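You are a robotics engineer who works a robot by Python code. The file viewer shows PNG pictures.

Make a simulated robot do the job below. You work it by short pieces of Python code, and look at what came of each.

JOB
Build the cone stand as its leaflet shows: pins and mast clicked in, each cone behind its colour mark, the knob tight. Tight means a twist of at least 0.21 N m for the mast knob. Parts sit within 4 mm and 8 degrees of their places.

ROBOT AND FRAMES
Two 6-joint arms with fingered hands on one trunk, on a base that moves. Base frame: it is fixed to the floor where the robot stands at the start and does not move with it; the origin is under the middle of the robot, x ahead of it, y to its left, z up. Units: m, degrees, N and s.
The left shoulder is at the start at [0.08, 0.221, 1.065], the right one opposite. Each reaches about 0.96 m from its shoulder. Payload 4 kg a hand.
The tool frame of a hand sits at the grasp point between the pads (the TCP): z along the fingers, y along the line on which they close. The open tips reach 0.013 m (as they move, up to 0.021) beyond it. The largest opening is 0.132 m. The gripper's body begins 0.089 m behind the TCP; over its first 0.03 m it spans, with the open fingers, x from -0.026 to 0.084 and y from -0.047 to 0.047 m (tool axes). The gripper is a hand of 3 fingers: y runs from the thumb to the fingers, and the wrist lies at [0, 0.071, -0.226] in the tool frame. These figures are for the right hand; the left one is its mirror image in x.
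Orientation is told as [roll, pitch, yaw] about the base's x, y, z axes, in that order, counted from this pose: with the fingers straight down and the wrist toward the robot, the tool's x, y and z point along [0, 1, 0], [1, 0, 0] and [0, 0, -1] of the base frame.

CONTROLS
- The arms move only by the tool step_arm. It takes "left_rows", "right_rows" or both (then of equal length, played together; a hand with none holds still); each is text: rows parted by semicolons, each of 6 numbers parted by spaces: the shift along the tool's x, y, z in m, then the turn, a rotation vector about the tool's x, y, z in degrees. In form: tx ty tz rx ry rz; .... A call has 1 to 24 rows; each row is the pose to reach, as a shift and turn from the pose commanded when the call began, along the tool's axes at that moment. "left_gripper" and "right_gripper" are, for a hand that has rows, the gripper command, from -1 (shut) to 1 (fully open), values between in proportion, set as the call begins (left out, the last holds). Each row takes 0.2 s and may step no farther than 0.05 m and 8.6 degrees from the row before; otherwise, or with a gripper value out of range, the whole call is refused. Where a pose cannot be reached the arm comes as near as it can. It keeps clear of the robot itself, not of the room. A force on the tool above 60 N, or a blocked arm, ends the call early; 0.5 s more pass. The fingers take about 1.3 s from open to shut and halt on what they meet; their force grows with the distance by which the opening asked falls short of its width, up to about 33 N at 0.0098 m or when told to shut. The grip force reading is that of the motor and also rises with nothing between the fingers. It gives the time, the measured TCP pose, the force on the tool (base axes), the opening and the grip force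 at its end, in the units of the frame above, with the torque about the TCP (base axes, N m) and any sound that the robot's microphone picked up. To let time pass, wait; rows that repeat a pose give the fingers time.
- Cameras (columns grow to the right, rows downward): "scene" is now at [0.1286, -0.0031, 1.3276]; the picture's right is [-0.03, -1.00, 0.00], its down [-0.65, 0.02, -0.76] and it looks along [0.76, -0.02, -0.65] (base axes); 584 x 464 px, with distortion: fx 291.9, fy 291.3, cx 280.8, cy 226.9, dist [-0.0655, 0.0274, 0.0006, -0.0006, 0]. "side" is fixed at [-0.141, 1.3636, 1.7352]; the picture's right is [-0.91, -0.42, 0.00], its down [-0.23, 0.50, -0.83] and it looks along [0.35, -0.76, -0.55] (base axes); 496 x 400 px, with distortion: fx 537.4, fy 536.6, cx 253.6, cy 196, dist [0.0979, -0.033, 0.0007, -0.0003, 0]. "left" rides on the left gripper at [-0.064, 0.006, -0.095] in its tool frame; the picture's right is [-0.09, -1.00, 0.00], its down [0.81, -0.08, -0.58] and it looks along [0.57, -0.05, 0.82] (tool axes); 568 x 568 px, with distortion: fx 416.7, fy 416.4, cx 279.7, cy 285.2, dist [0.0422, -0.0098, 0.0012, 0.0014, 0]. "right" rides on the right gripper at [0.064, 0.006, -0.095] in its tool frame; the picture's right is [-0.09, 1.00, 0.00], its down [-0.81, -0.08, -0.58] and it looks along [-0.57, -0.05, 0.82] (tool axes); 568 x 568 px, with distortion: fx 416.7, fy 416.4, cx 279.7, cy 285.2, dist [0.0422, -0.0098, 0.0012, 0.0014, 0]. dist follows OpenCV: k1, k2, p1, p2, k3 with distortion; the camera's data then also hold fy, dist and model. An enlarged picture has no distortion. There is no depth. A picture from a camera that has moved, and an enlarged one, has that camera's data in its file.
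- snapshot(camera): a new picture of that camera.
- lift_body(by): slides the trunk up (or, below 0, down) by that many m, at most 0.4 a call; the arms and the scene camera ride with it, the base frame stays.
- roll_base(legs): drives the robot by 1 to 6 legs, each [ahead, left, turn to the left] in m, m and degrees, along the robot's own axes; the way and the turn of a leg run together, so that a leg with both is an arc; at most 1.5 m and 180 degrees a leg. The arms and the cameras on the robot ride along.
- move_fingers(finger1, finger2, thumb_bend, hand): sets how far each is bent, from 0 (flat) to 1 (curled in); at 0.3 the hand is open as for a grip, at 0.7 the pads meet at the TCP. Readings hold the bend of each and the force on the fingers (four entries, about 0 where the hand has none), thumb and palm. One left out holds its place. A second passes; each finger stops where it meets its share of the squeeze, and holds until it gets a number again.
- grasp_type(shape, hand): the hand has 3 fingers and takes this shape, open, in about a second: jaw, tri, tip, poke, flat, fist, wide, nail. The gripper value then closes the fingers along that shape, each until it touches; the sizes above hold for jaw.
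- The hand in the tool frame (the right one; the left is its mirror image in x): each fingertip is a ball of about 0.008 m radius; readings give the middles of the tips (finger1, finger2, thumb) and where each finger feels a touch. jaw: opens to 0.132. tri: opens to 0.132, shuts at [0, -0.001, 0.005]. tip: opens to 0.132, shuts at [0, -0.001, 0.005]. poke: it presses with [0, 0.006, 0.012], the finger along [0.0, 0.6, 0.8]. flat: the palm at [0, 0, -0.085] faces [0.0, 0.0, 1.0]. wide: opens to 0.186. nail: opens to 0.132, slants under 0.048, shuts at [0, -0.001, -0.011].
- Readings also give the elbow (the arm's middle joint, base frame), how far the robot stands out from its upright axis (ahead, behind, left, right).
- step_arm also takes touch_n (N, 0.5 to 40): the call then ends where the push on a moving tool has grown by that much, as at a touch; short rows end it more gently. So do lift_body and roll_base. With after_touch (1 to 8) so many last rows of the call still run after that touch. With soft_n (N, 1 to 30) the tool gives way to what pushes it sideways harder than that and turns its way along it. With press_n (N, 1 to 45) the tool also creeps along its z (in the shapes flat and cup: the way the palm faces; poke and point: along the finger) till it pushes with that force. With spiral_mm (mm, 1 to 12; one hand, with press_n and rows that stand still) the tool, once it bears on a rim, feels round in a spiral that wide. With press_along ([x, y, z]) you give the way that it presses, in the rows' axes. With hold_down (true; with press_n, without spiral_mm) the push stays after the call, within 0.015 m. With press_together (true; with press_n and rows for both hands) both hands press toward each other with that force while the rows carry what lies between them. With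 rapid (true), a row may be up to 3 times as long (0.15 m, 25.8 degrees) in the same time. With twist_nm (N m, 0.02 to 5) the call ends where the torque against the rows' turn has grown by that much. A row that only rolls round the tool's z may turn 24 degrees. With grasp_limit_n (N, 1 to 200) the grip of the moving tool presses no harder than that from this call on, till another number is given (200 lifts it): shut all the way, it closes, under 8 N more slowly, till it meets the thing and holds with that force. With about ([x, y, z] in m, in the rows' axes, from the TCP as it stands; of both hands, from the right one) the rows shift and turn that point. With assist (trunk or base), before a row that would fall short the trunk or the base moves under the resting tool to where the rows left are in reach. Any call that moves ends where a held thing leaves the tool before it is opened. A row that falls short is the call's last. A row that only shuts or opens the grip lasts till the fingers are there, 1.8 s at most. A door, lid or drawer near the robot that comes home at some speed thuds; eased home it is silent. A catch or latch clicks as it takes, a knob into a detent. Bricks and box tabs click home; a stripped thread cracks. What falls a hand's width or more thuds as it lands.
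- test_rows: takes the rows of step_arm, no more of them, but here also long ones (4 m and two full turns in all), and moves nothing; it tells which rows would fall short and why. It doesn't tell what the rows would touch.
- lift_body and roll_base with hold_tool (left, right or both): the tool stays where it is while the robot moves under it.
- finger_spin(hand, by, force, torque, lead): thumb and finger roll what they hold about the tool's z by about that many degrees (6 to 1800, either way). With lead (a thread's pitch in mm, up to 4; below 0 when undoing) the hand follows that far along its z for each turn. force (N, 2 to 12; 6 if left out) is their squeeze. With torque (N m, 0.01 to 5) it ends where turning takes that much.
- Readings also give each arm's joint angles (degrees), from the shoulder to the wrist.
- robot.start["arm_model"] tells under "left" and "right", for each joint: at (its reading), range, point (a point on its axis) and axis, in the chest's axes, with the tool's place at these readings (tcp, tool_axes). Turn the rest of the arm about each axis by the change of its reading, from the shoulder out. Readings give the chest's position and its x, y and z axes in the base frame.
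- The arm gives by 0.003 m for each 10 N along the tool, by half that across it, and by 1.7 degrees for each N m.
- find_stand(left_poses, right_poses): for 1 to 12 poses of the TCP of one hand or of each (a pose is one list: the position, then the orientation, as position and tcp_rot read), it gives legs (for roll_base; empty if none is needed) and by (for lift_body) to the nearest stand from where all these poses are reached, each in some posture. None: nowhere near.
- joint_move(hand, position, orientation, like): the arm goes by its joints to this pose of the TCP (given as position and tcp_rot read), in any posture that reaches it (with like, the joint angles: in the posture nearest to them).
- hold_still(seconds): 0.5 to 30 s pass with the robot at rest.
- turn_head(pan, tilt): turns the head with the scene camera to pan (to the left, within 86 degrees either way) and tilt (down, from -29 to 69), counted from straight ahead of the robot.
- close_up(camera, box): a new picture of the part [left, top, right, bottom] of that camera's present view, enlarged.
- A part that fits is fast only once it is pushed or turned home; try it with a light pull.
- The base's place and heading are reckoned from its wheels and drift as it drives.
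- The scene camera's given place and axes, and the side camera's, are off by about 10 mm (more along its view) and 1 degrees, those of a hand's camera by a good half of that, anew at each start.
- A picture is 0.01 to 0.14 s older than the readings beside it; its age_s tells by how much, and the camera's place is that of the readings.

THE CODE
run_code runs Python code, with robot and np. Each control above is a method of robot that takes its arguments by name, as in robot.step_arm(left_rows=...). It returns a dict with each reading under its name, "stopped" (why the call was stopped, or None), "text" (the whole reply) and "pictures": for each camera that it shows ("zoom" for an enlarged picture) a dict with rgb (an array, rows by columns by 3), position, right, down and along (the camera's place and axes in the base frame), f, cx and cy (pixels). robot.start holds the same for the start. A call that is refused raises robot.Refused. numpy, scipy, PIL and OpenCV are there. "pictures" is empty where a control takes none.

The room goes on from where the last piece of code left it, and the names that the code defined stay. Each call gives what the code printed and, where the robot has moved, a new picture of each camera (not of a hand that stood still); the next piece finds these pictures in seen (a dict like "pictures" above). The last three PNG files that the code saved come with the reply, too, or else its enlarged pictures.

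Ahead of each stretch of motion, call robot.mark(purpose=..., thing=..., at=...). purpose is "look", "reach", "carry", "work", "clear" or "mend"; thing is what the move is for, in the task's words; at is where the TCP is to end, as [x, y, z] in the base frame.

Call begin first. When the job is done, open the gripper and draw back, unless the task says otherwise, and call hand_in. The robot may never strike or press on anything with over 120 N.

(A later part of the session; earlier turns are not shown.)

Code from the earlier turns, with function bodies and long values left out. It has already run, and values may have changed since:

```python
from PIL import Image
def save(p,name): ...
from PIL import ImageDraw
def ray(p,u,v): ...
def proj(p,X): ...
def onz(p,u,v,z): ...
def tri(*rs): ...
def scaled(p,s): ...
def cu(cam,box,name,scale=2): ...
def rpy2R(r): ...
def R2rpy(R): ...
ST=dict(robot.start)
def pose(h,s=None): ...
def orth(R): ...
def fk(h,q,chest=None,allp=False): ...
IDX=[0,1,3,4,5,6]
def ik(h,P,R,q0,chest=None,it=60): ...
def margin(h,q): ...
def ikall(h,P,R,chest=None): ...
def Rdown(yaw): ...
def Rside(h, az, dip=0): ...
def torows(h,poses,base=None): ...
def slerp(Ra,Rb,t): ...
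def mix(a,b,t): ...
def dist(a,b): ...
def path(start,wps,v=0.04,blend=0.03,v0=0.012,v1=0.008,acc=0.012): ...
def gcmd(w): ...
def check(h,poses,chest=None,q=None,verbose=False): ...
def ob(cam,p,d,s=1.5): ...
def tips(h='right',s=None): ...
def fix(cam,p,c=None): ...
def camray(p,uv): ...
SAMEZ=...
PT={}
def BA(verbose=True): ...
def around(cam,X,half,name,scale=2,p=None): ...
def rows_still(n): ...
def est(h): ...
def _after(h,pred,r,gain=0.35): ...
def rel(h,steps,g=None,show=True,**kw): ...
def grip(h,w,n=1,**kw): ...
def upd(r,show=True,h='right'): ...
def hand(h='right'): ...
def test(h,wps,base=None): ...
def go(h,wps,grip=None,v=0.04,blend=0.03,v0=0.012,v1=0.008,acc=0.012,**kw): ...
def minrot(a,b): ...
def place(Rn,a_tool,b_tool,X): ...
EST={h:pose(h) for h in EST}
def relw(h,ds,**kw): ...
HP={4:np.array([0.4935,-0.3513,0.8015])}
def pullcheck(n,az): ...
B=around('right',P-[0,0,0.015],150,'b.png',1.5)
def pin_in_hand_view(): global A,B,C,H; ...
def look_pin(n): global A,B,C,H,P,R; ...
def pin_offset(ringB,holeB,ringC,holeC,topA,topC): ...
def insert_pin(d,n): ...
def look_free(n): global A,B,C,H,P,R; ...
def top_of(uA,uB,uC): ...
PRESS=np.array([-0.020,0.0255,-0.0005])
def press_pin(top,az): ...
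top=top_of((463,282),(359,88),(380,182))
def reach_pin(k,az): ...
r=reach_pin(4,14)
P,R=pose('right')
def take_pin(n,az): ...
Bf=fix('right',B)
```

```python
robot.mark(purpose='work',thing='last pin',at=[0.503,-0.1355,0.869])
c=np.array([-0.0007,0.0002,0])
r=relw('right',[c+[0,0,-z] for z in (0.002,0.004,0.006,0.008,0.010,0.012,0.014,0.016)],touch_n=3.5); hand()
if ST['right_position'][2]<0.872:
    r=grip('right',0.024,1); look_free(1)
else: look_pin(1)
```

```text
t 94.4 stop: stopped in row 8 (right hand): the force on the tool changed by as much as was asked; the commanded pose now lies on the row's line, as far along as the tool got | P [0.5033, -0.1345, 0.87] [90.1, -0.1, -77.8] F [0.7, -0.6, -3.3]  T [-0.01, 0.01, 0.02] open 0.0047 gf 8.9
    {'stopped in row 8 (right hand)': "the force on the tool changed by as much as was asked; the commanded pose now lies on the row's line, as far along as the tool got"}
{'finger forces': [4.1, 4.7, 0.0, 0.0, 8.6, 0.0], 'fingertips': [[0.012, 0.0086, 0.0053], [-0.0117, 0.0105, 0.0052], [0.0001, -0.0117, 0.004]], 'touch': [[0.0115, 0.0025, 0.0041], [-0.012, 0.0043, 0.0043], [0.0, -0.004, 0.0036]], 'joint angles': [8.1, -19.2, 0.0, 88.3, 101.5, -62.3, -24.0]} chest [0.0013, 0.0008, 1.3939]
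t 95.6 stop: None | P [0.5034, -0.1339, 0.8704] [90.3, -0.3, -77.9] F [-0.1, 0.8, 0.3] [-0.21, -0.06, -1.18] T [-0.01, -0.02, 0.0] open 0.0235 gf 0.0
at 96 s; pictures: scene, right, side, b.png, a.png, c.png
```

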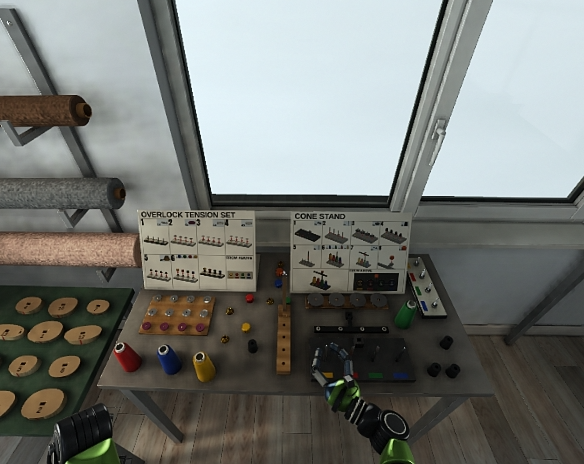

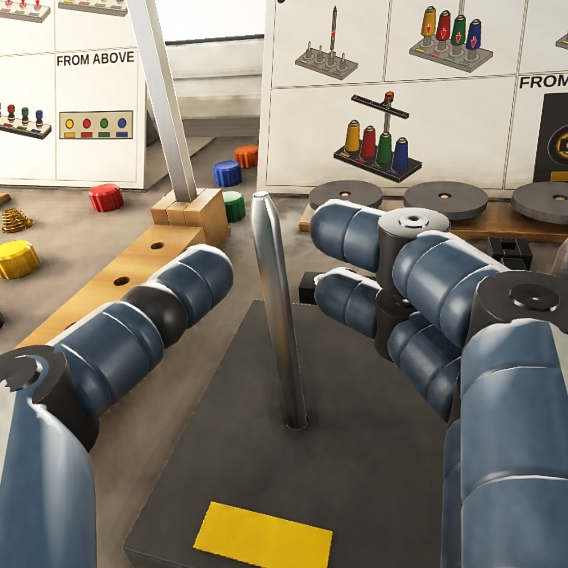

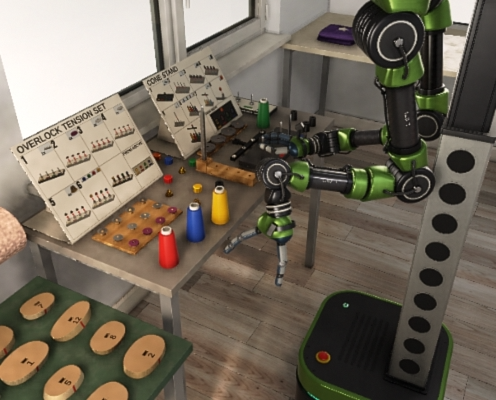

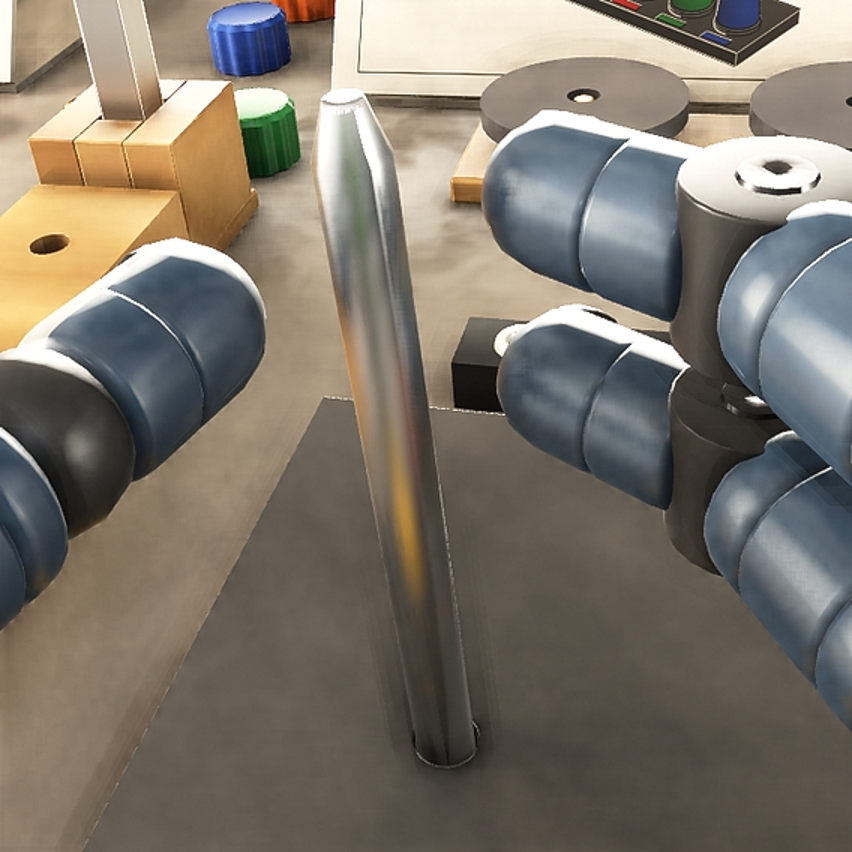

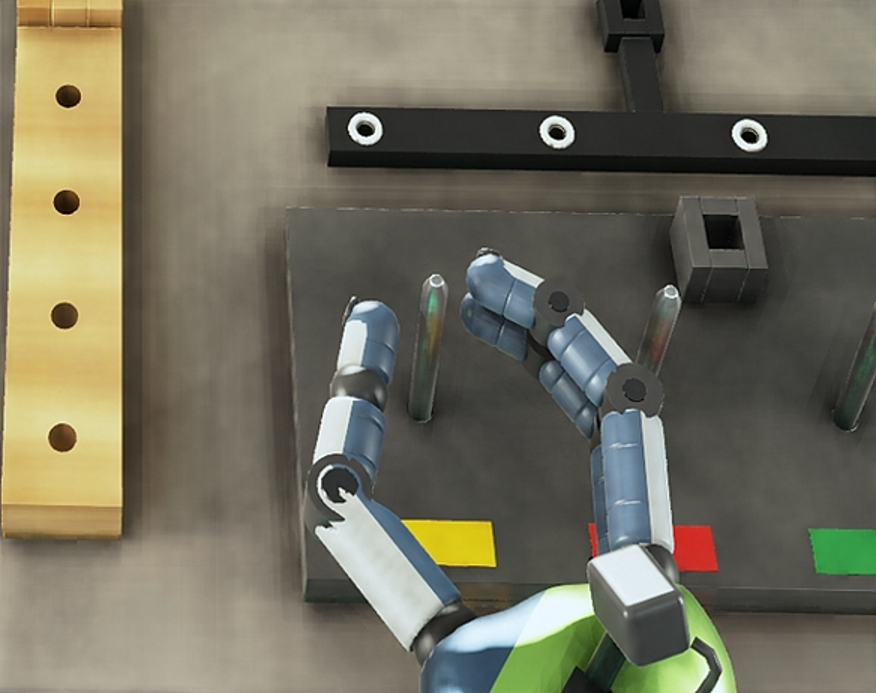

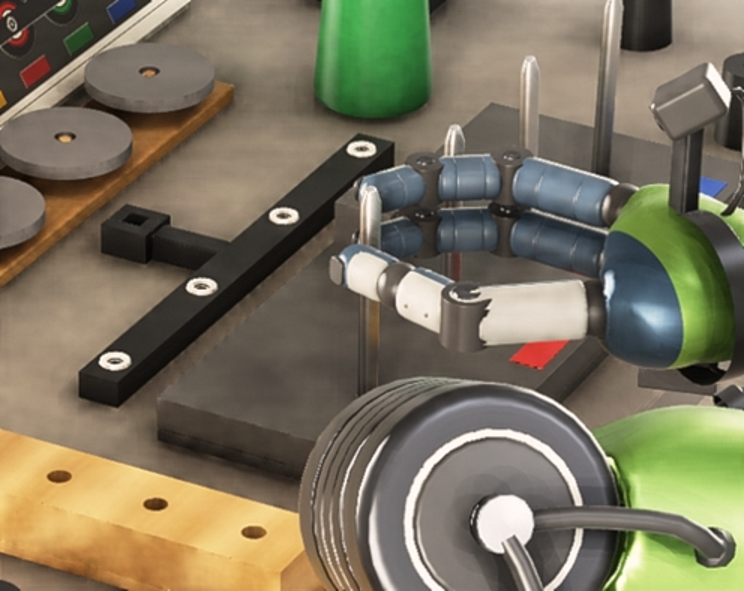

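```python
top=top_of((435,281),(342,97),(369,187))
def press_pin(top,az,sh):
    P,R=est('right'); R1=Rside('right',az); over=top+[0,0,0.002]-R1@PRESS
    robot.mark(purpose='work',thing='pin',at=[over[0],over[1],0.903])
    go('right',[(np.r_[P[:2],over[2]+0.006],R1),(over+[0,0,0.005],R1),(over,R1)],blend=0.008,v=0.025,v0=0.01,acc=0.008,v1=0.004)
    dz=est('right')[0][2]-0.8975
    r=relw('right',[[sh[0]*f,sh[1]*f,-dz*k/7] for k,f in zip(range(1,8),(0,0.1,0.5,0.9,1,1,1))],touch_n=26); hand()
    EST['right']=(np.r_[ST['right_position'][:2],0.899],R1) if not r['stopped'] else pose('right')
    return r
r=press_pin(top,12,(0,-0.0025))
assert r.get('heard')=='snap'
r=pullcheck(1,12)
look_free(1)
```

```text
top [ 0.5048 -0.1321  0.8957] [ 0.0253 -0.0013  0.0019] [0.6, 0.3, 0.5]
t 97.1 stop: None | P [0.4993, -0.1073, 0.9179] [90.2, -0.3, -77.9] F [-0.3, 0.1, 0.5]  T [-0.02, 0.03, 0.0] open 0.0238 gf 0.1
t 98.9 stop: None | P [0.4994, -0.1113, 0.9048] [90.7, -0.6, -77.9] F [-0.4, 1.1, 13.5]  T [-0.32, -0.09, 0.01] open 0.0238 gf 0.0
    {'heard': 'snap'}
{'finger forces': [0.1, 13.1, 0.0, 0.0, 0.0, 0.0], 'fingertips': [[0.0118, 0.0199, 0.0051], [-0.0111, 0.0197, 0.0053], [-0.0002, -0.0211, 0.0041]], 'touch': [None, [-0.0153, 0.0258, 0.0007], None], 'joint angles': [1.7, -21.7, 0.0, 95.9, 101.5, -55.5, -20.3]} chest [-0.0007, 0.0005, 1.3931]
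t 100.5 stop: None | P [0.5029, -0.136, 0.8623] [90.1, 0.3, -77.8] F [0.4, -0.1, 0.0]  T [0.01, 0.03, -0.02] open 0.0238 gf 0.1
t 102.0 stop: None | P [0.5031, -0.136, 0.8621] [90.0, 0.1, -77.9] F [1.4, -0.3, 0.0] [0.0, 0.05, 0.13] T [0.0, 0.0, -0.02] open 0.004 gf 10.6
{'finger forces': [4.3, 4.9, 0.1, 0.0, 9.2, 0.0], 'fingertips': [[0.0121, 0.0099, 0.0045], [-0.0116, 0.0109, 0.0056], [0.0003, -0.0093, 0.0038]], 'touch': [[0.0109, 0.0037, 0.0056], [-0.0121, 0.0054, 0.0046], [0.0006, -0.0033, 0.0044]], 'joint angles': [8.3, -18.5, 0.0, 86.4, 102.2, -62.9, -25.1]} chest [0.0006, 0.001, 1.3934]
t 103.3 stop: stopped in row 4 (right hand): the force on the tool changed by as much as was asked; the commanded pose now lies on the row's line, as far along as the tool got | P [0.5031, -0.136, 0.8623] [90.0, 0.1, -77.9] F [1.3, -0.9, 0.0]  T [-0.01, -0.01, -0.02] open 0.0044 gf 10.1
    {'stopped in row 4 (right hand)': "the force on the tool changed by as much as was asked; the commanded pose now lies on the row's line, as far along as the tool got"}
{'finger forces': [4.5, 5.3, 0.1, 0.0, 9.8, 0.0], 'fingertips': [[0.0121, 0.0099, 0.0045], [-0.0116, 0.0109, 0.0056], [0.0007, -0.0095, 0.0038]], 'touch': [[0.0112, 0.0049, 0.005], [-0.0118, 0.0052, 0.0055], [-0.0002, -0.0029, 0.0043]], 'joint angles': [8.3, -18.5, 0.0, 86.4, 102.3, -62.9, -25.2]} chest [0.0006, 0.0009, 1.3935]
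at 103 s; pictures: scene, right, side, b.png, a.png, c.png
```

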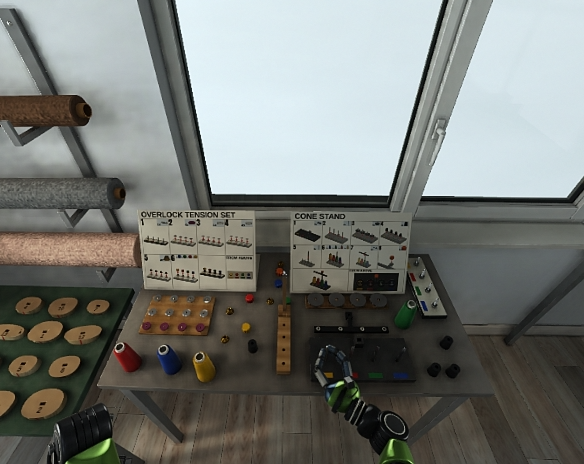

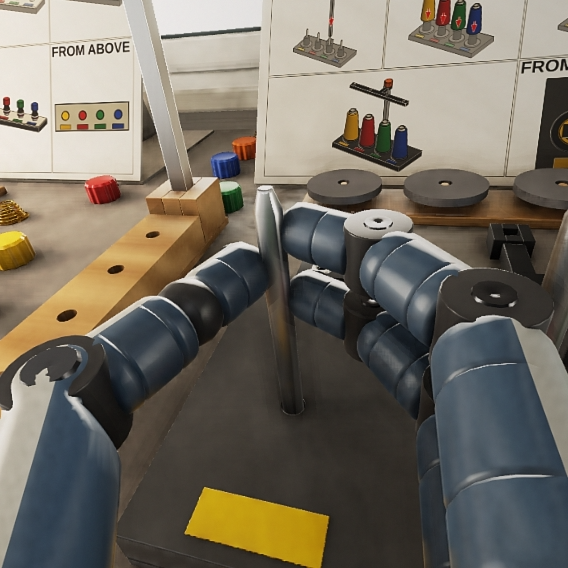

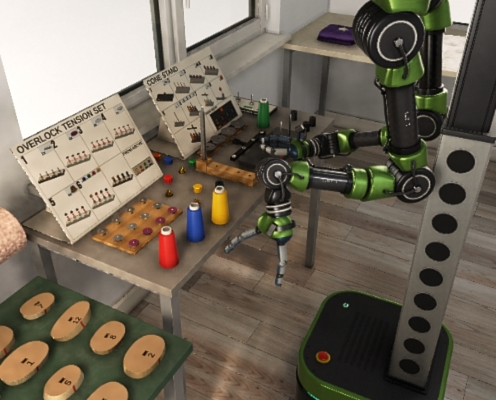

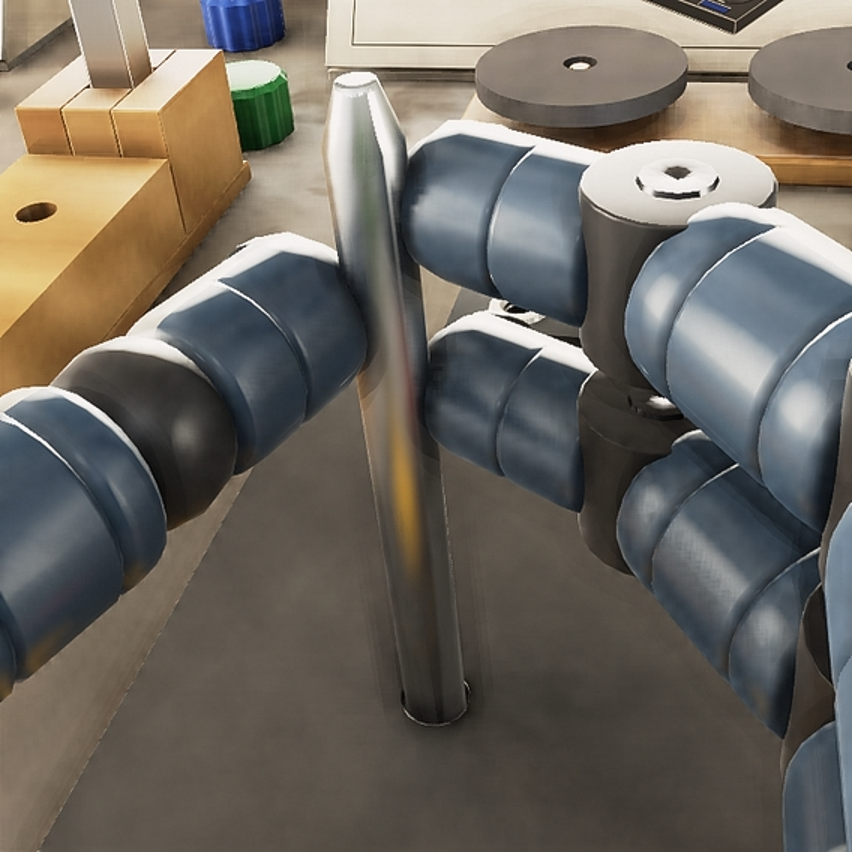

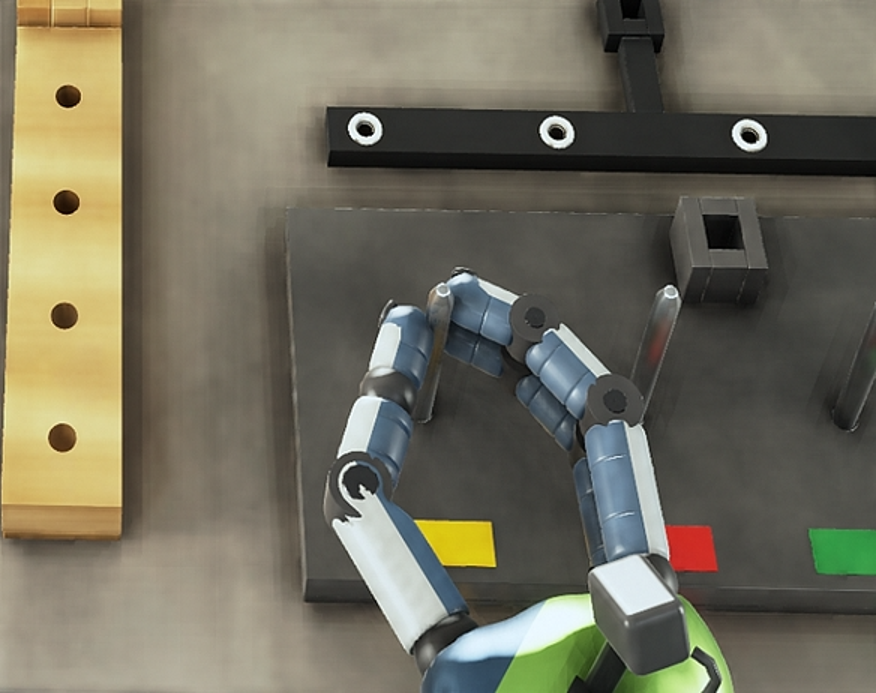

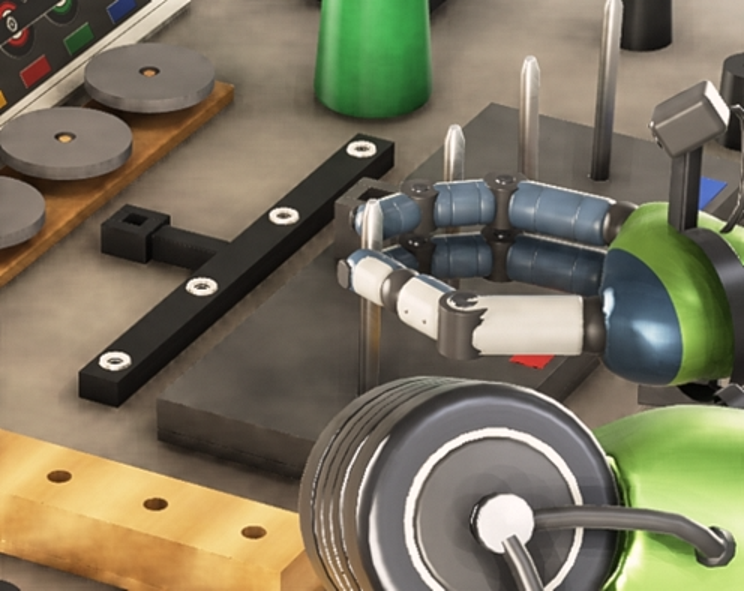

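```python
def drawpts(p,pts,name,rad=2,col=(255,0,0)):
    im=Image.fromarray(p['rgb']).copy(); d=ImageDraw.Draw(im)
    for u,v in proj(p,np.array(pts)): d.ellipse([u-rad,v-rad,u+rad,v+rad],fill=col)
    im.save(name)
def circ(c,r,n=36,z=None):
    t=np.linspace(0,2*np.pi,n,endpoint=False); return np.array(c)+np.c_[r*np.cos(t),r*np.sin(t),0*t]
A=around('scene',(PT['d2']+PT['d3'])/2,55,'a.png',2); C=around('side',(PT['d2']+PT['d3'])/2,41,'c.png',2); B=cu('right',[295,140,415,260],'b.png',1.5)
for p,cam,n in((A,'scene','a.png'),(C,'side','c.png'),(B,'right','b.png')):
    drawpts(fix(cam,p),np.vstack([circ([*PT['d%d'%k][:2],z],0.029,24) for k in(1,2,3,4) for z in (0.8045,0.7985)]),n,1.5)
for lift in(-0.03,-0.05,-0.07):
    ch=np.array(ST['chest position'])+[0,0,lift]
    for n,p,y in(('d4',[.712,-.358,.805],-135),('d1',[.7247,-.136,.805],-135),('h3hi',[.498,-.279,.90],-120),('h4hi',[.49,-.352,.90],-145),('h1hi',[.506,-.136,.90],-150),('adB',[.457,-.512,.80],-150),('adl',[.562,.08,.80],-135)):
        print(lift,n,[np.round(q[IDX]).astype(int).tolist() for q in ikall('right',p,Rdown(y),ch) if q[5]<0])
```

```text
-0.03 d4 [[18, 70, -17, 53, -46, 81]]
-0.03 d1 [[-3, 37, 49, 30, -58, 129]]
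-0.03 h3hi [[17, 7, 111, 40, -104, 118]]
-0.03 h4hi [[26, 6, 113, 34, -96, 130]]
-0.03 h1hi [[-8, 2, 117, 14, -82, 160]]
-0.03 adB [[46, 11, 88, 39, -89, 107]]
-0.03 adl [[-30, 19, 78, 11, -59, 163]]
-0.05 d4 [[18, 74, -23, 54, -45, 79]]
-0.05 d1 [[-3, 37, 54, 29, -62, 131]]
-0.05 h3hi [[17, 8, 113, 41, -106, 120]]
-0.05 h4hi [[26, 7, 115, 35, -98, 131]]
-0.05 h1hi [[-8, 4, 119, 14, -85, 161]]
-0.05 adB [[46, 12, 91, 39, -91, 109]]
-0.05 adl [[-30, 19, 82, 11, -62, 163]]
-0.07 d4 [[18, 77, -27, 55, -44, 78]]
-0.07 d1 [[-3, 36, 58, 28, -65, 133]]
-0.07 h3hi [[17, 10, 115, 42, -109, 122]]
-0.07 h4hi [[26, 8, 117, 35, -101, 133]]
-0.07 h1hi [[-8, 5, 121, 14, -89, 162]]
-0.07 adB [[46, 12, 94, 39, -94, 111]]
-0.07 adl [[-30, 19, 84, 11, -65, 164]]
at 103 s; pictures: a.png, c.png, b.png
```

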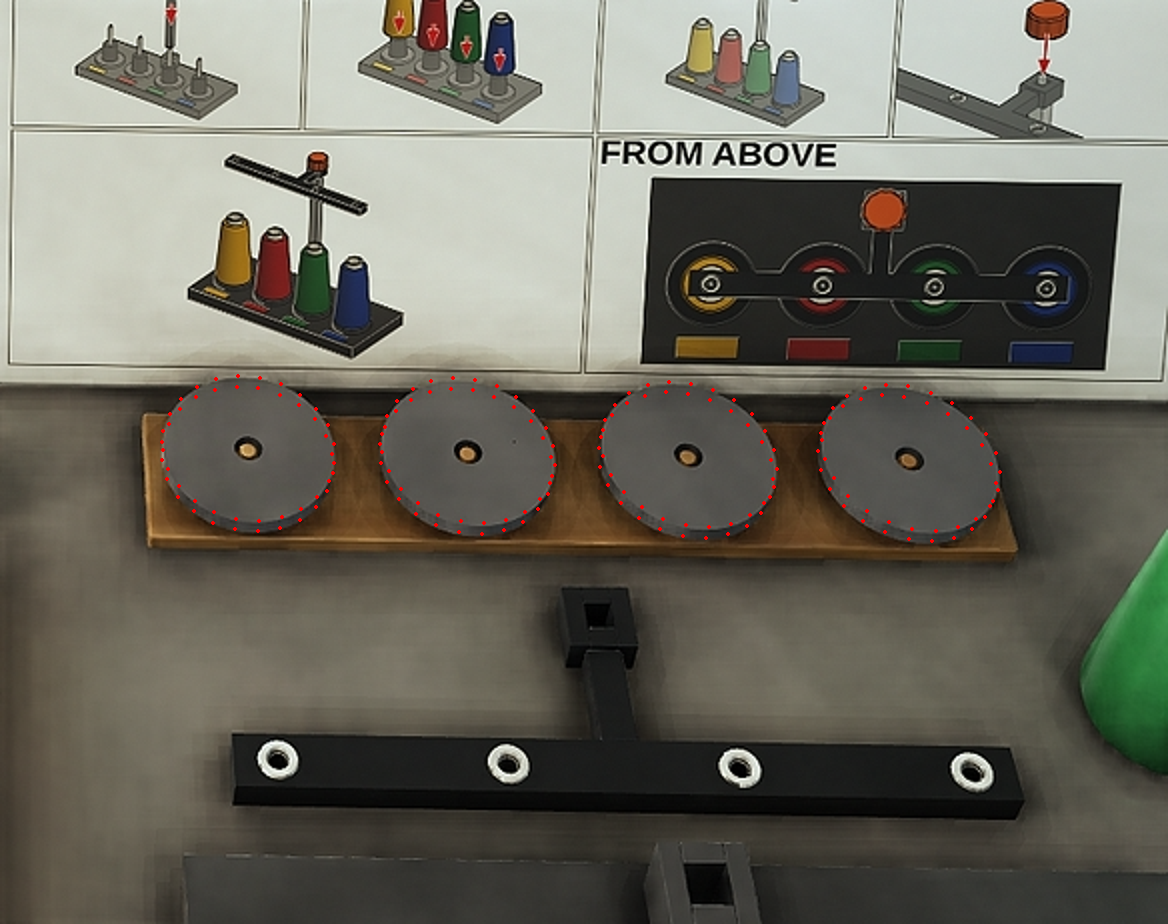

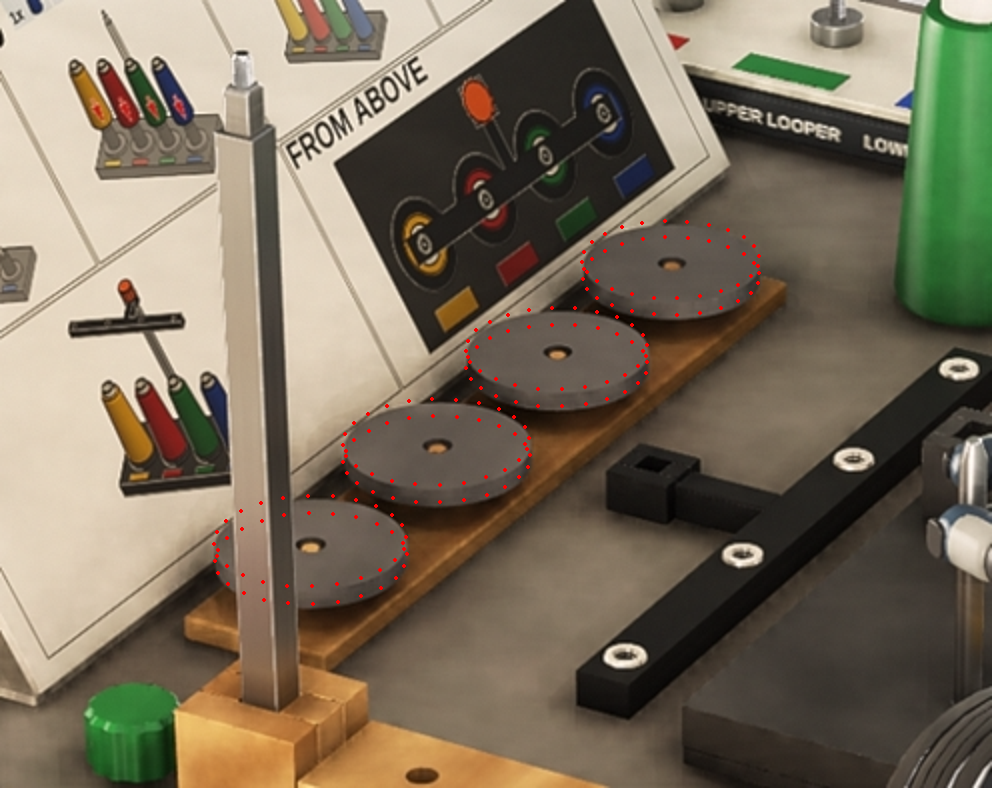

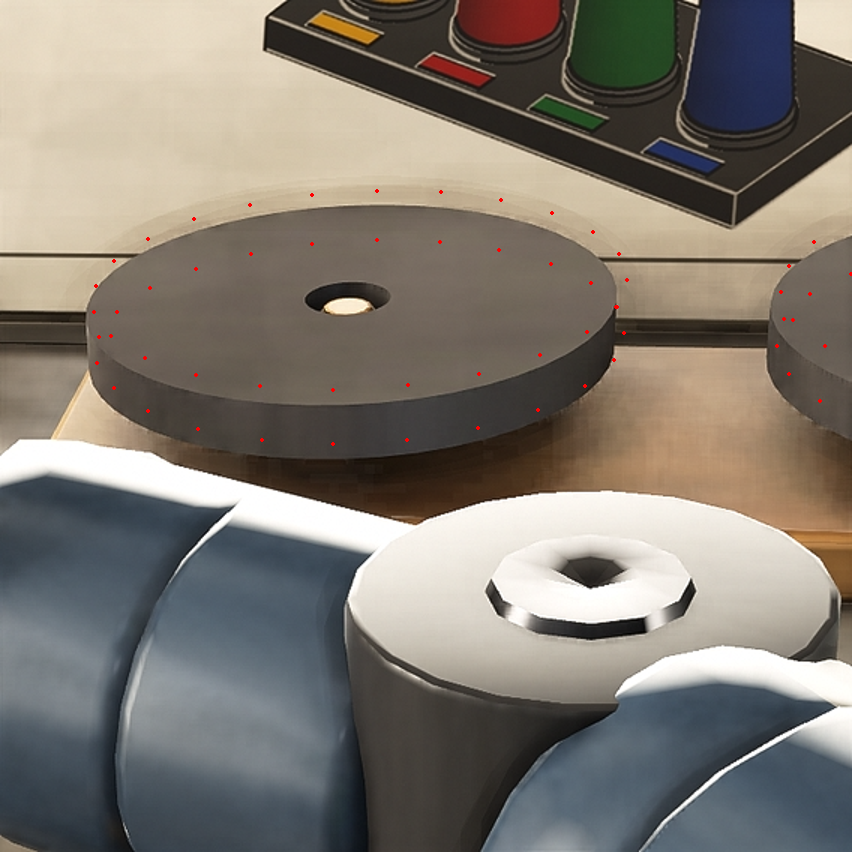

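```python
P,R=est('right'); RD=Rdown(-135)
DS={k:np.r_[PT['d%d'%k][:2]+[0,0.0005],0.8003] for k in(1,2,3,4)}
g4=DS[4]-RD@np.array([0,0.001,0.0045])
w=[(P+[0.005,0,0.07],R),(np.array([0.60,-0.25,0.98]),slerp(R,RD,.65)),(g4+[-0.02,0.01,0.11],RD),(g4+[0,0,0.045],RD)]
ps=path(est('right'),w,0.045,[0.03,0.06,0.04],0.012,0.006,0.009)
print(check('right',ps+[(g4,RD)],verbose=True)); print(test('right',ps[:23]+[(g4,RD)]))
```

```text
[ 0.504  -0.136   0.8742] [  8. -19.  89. 101. -63. -23.]
[ 0.5054 -0.136   0.8951] [  8. -20.  94.  99. -62. -19.]
[ 0.509  -0.1379  0.9245] [  8. -22. 100.  96. -60. -12.]
[ 0.5187 -0.1491  0.9378] [  8. -22. 106.  91. -57.   1.]
[ 0.5292 -0.1622  0.9433] [  9. -21. 110.  84. -55.  15.]
[ 0.5398 -0.1753  0.9488] [  9. -20. 114.  76. -54.  30.]
[ 0.5504 -0.1884  0.9542] [  9. -18. 116.  67. -54.  46.]
[ 0.5609 -0.2015  0.9597] [  9. -14. 118.  59. -57.  60.]
[ 0.5715 -0.2146  0.9652] [ 10. -10. 119.  52. -61.  74.]
[ 0.582  -0.2277  0.9707] [ 10.  -6. 119.  47. -66.  86.]
[ 0.5933 -0.2414  0.9747] [ 11.  -0. 117.  43. -72.  95.]
[ 0.6076 -0.2578  0.9719] [ 12.   5. 113.  40. -77. 103.]
[ 0.6253 -0.277   0.9619] [ 13.  11. 106.  39. -80. 109.]
[ 0.6447 -0.2977  0.948 ] [ 15.  18.  97.  37. -82. 113.]
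[ 0.6641 -0.3185  0.9341] [ 16.  24.  86.  36. -83. 116.]
[ 0.6831 -0.3383  0.9184] [ 17.  31.  73.  36. -82. 118.]
[ 0.6978 -0.3504  0.892 ] [ 18.  36.  61.  36. -78. 116.]
[ 0.705  -0.3542  0.8696] [ 18.  38.  53.  36. -74. 113.]
[ 0.7094 -0.3564  0.8554] [ 18.  40.  48.  37. -71. 110.]
[ 0.7111 -0.3573  0.8498] [ 18.  40.  46.  37. -70. 109.]
[ 0.7111 -0.3573  0.8048] [ 18.  45.  31.  41. -62. 102.]
{'n': 21, 'margin': 28, 'err': np.float64(0.0), 'jump': 15, 'q': array([ 18.,  45.,   0.,  31.,  41., -62., 102.])}
every row is in reach
at 103 s; pictures: scene, side
```

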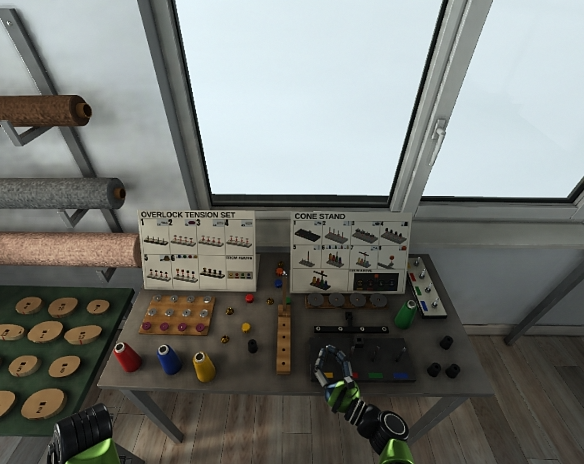

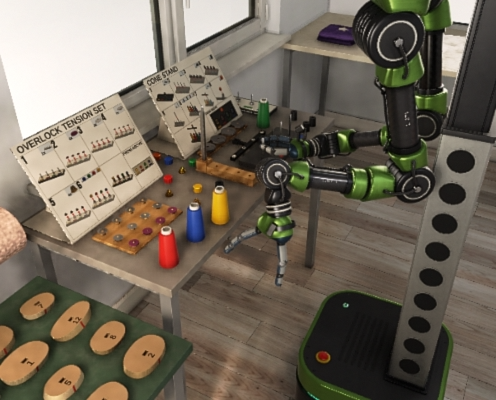

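```python
robot.mark(purpose='clear',thing='last pin',at=(P+[0,0,0.07]).tolist())
grip('right',0.024,1,show=False)
robot.mark(purpose='reach',thing='first disc',at=g4.tolist())
w[-1]=(g4+[0,0,0.03],RD)
r=go('right',w,grip=0.05,v=0.045,blend=[0.03,0.06,0.04],v0=0.012,v1=0.006,acc=0.009); hand()
P,R=pose('right')
B=around('right',DS[4],170,'b.png',1.5); A=around('scene',HP[2]+[0,-0.035,0.04],60,'a.png',2); C=around('side',HP[2]+[0,-0.035,0.04],50,'c.png',2)
```

```text
t 109.4 stop: None | P [0.7112, -0.3581, 0.8374] [0.1, -0.1, -135.2] F [-0.8, 0.1, 0.3]  T [0.0, -0.02, 0.01] open 0.0498 gf 0.0
{'finger forces': [0.0, 0.0, 0.0, 0.0, 0.1, 0.1], 'fingertips': [[0.0123, 0.0332, 0.0046], [-0.0122, 0.0321, 0.005], [0.0007, -0.0338, 0.0034]], 'joint angles': [17.8, 40.5, 0.0, 44.1, 37.9, -68.6, 107.9]} chest [0.0033, -0.0008, 1.3938]
at 109 s; pictures: scene, right, side, b.png, a.png, c.png
```

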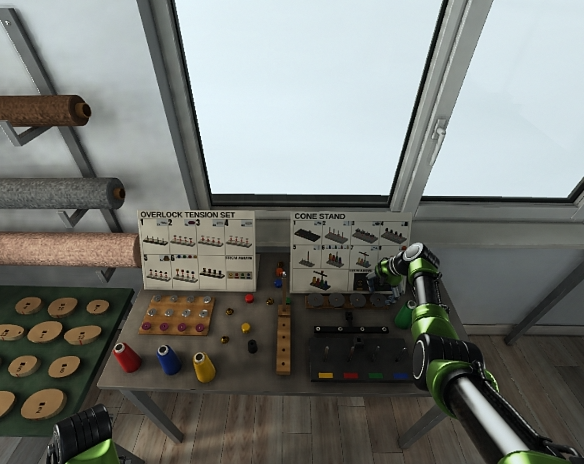

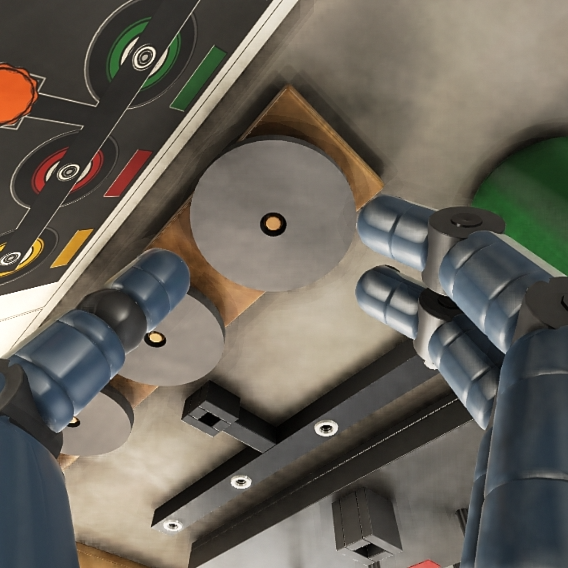

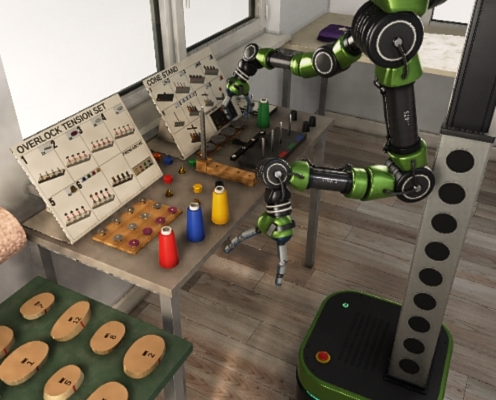

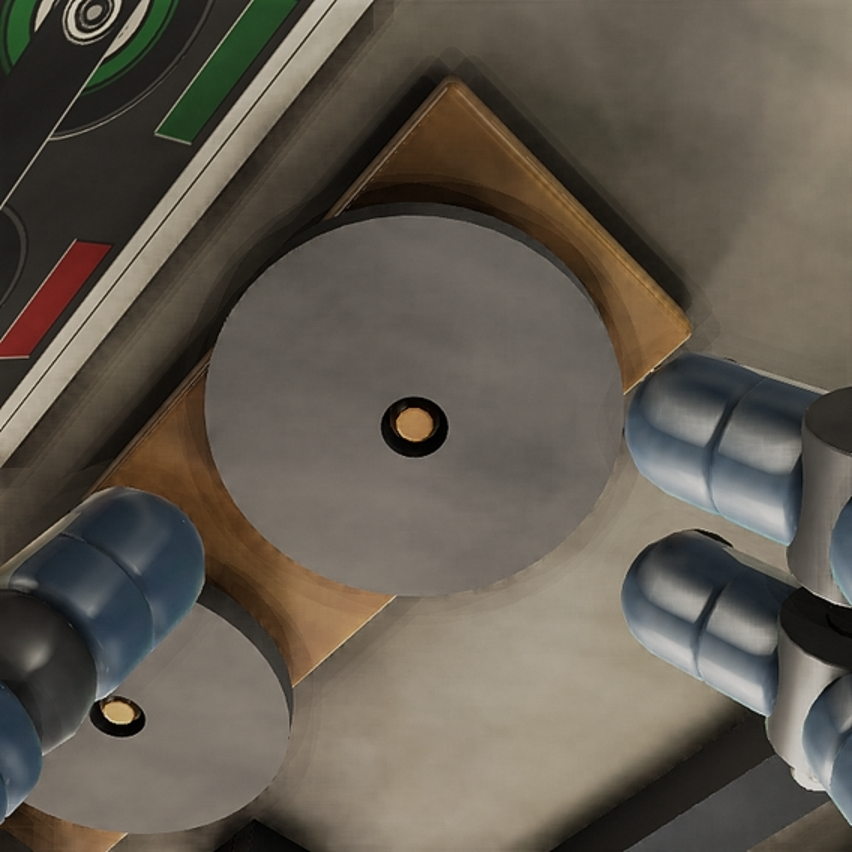

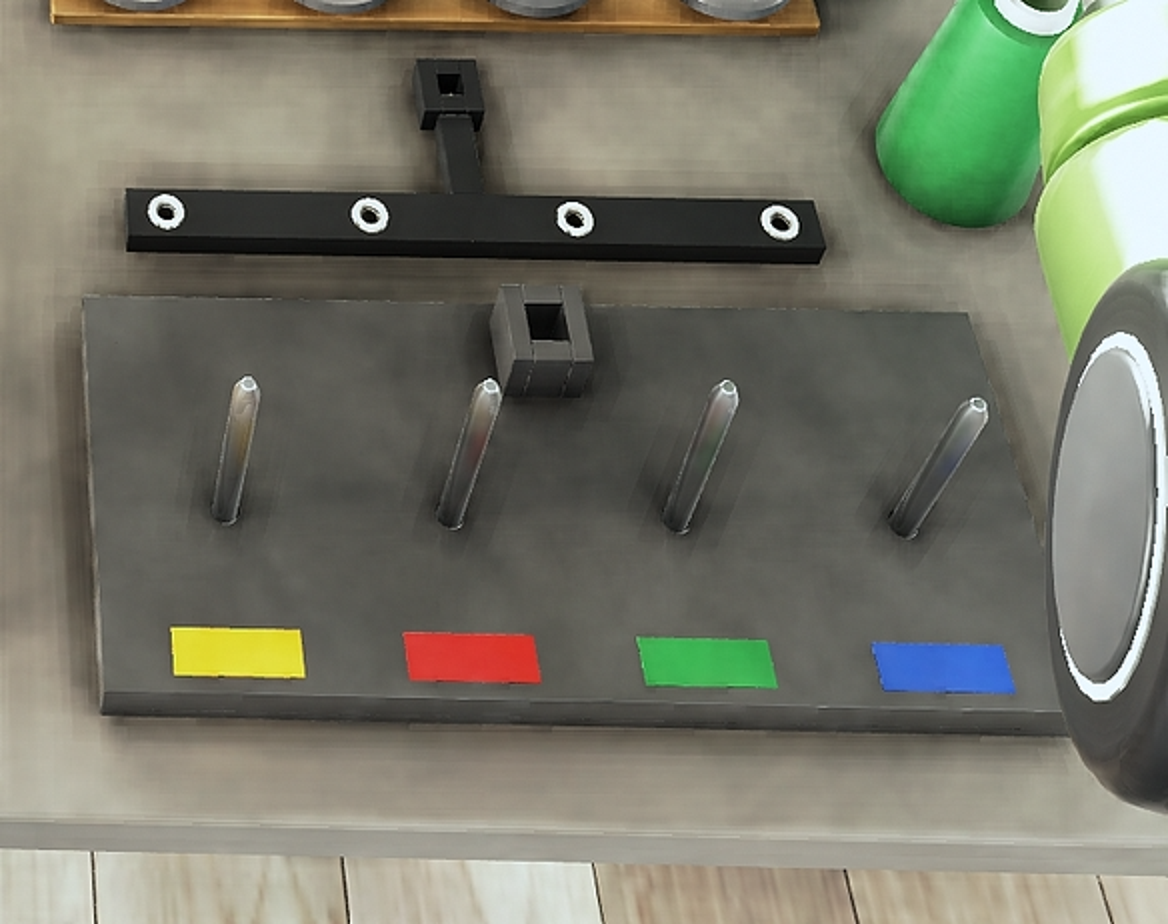

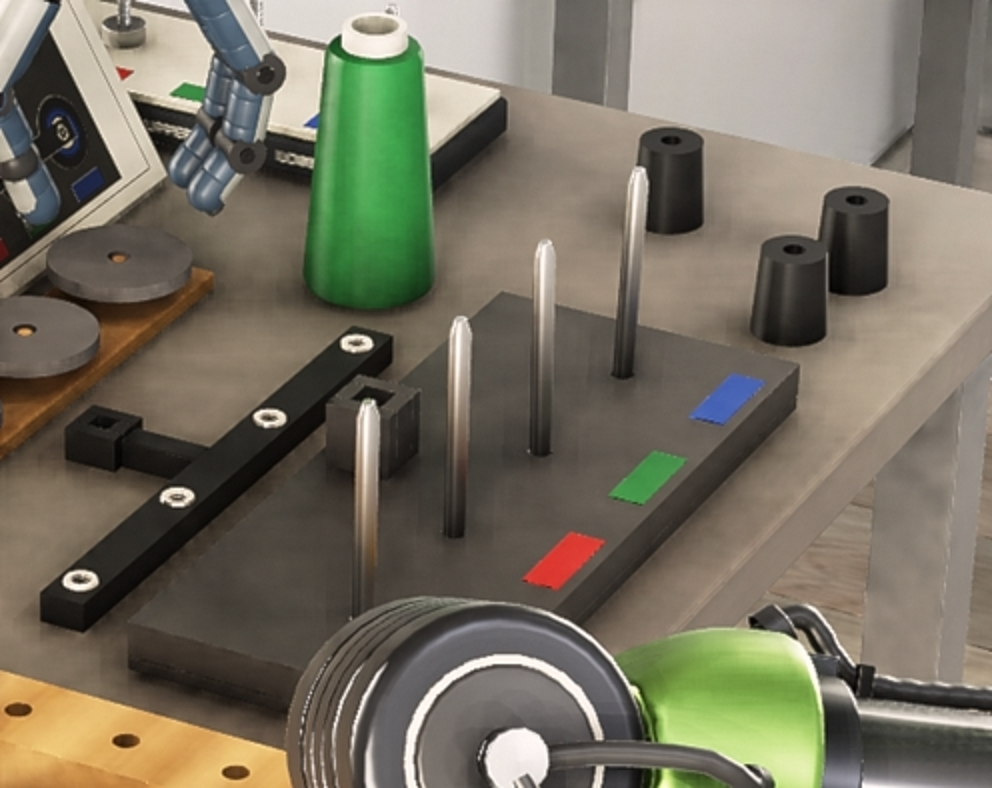

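```python
H=seen['right']
ob('right',B,{'d4':(414,425),'d3':(118,712)},2.5)
ob('right',H,{'e3':(326,428.5),'e2':(240.5,482),'e1':(173,526),'sock':(369,550)},1.2)
ob('scene',A,{'T1':(247,383),'T2':(490,385),'T3':(728,386),'T4':(978,404),'e1':(166,211),'e2':(370,214),'e3':(575,217),'e4':(780,220),'sock':(546,321),'barhole':(450,84),'baseBLtop':(83,297),'baseFLtop':(101,691),'baseBRtop':(967,313)})
ob('side',C,{'T1':(368,402),'T2':(460,319),'T3':(545,242),'T4':(639,170),'adA':(673,140),'adB':(856,199),'adC':(793,249),'green':(375,25)},2)
SAMEZ.append(['T1','T2','T3','T4'])
BA(False)
for n in ['d1','d2','d3','d4','T1','T2','T3','T4','h1','h2','h3','h4','sock','barhole','e1','e4','adA','adB','adC','ad_l']: print(n,PT[n])
Bf=fix('right',B)
for z in(0.8025,0.8035): X=onz(Bf,414.5,427,z); print(X,R.T@(X-P),np.linalg.norm(onz(Bf,205,405,z)-onz(Bf,624,405,z)))
```

```text
rms px 0.9239393188018773 ball 0.008505885559541147
scene [-0.0017 -0.0058 -0.0069 -0.8227 -0.2618  0.4463] [0.0009 0.0008 0.0012 0.0658 0.07   0.0589]
side [ 0.0011  0.0019  0.008   0.1271  0.3822 -0.4147] [0.0028 0.0023 0.0035 0.075  0.0865 0.1023]
right [ 0.0011  0.0012 -0.0048  0.1343  0.0407 -0.1344] [0.0003 0.0004 0.0005 0.0842 0.09   0.088 ]
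left [ 0. -0. -0. -0.  0.  0.] [0.004 0.004 0.004 0.5   0.5   0.5  ]
outliers [('right', 'leafBL', [-5.5, 7.4])]
d1 [ 0.7241 -0.136   0.8023]
d2 [ 0.7201 -0.2095  0.8023]
d3 [ 0.7162 -0.2836  0.8022]
d4 [ 0.7118 -0.3575  0.8022]
T1 [ 0.5064 -0.1353  0.8874]
T2 [ 0.503  -0.2078  0.8873]
T3 [ 0.4999 -0.2788  0.8873]
T4 [ 0.4917 -0.3513  0.8873]
h1 [ 0.507  -0.1367  0.8011]
h2 [ 0.5028 -0.2081  0.8012]
h3 [ 0.4987 -0.2801  0.8012]
h4 [ 0.4947 -0.3519  0.8012]
sock [ 0.5524 -0.2466  0.8274]
barhole [ 0.6614 -0.2427  0.7938]
e1 [ 0.6161 -0.1327  0.7924]
e4 [ 0.6038 -0.3481  0.7923]
adA [ 0.5447 -0.5312  0.8146]
adB [ 0.4571 -0.5105  0.8146]
adC [ 0.4643 -0.4568  0.8145]
ad_l [0.562  0.0798 0.8146]
[ 0.7118 -0.3573  0.8025] [-0.0002 -0.001   0.0349] 0.05778218733942572
[ 0.7121 -0.3577  0.8035] [ 0.0003 -0.001   0.0339] 0.05734682990684094
at 109 s; pictures: none, as the robot has not moved
```

```python
def down_rows(t,fr=(0.15,0.42,0.7,0.9,1.0)):
    return [[t[0]*min(1,f*2),t[1]*min(1,f*2),t[2]*f] for f in fr]
r=rel('right',down_rows([0,-0.002,0.0335]),g=0.072)
r=grip('right',0,1,grasp_limit_n=10); hand()
P,R=pose('right')
B=around('right',P,190,'b.png',1.5); C=around('side',P,41,'c.png',1.5)
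```

```text
t 111.4 stop: None | P [0.7125, -0.3558, 0.8038] [0.1, -0.1, -135.2] F [-0.2, -0.3, -0.1]  T [0.01, -0.02, -0.04] open 0.0712 gf 0.0
t 112.8 stop: None | P [0.7126, -0.3556, 0.8039] [0.1, -0.1, -135.2] F [0.9, -0.7, 0.2] [-0.11, -0.12, 0.08] T [0.0, 0.03, 0.0] open 0.0506 gf 10.2
{'finger forces': [4.7, 4.3, 0.0, 0.0, 8.4, 0.0], 'fingertips': [[0.0112, 0.0341, 0.0053], [-0.0115, 0.0338, 0.0046], [-0.0002, -0.0329, 0.0041]], 'touch': [[0.0092, 0.0286, 0.0063], [-0.0082, 0.0297, 0.0046], [0.0007, -0.0269, 0.0045]], 'joint angles': [17.6, 43.9, 0.0, 32.1, 40.4, -61.7, 102.1]} chest [0.0035, -0.0009, 1.3938]
at 113 s; pictures: scene, right, side, b.png, c.png
```

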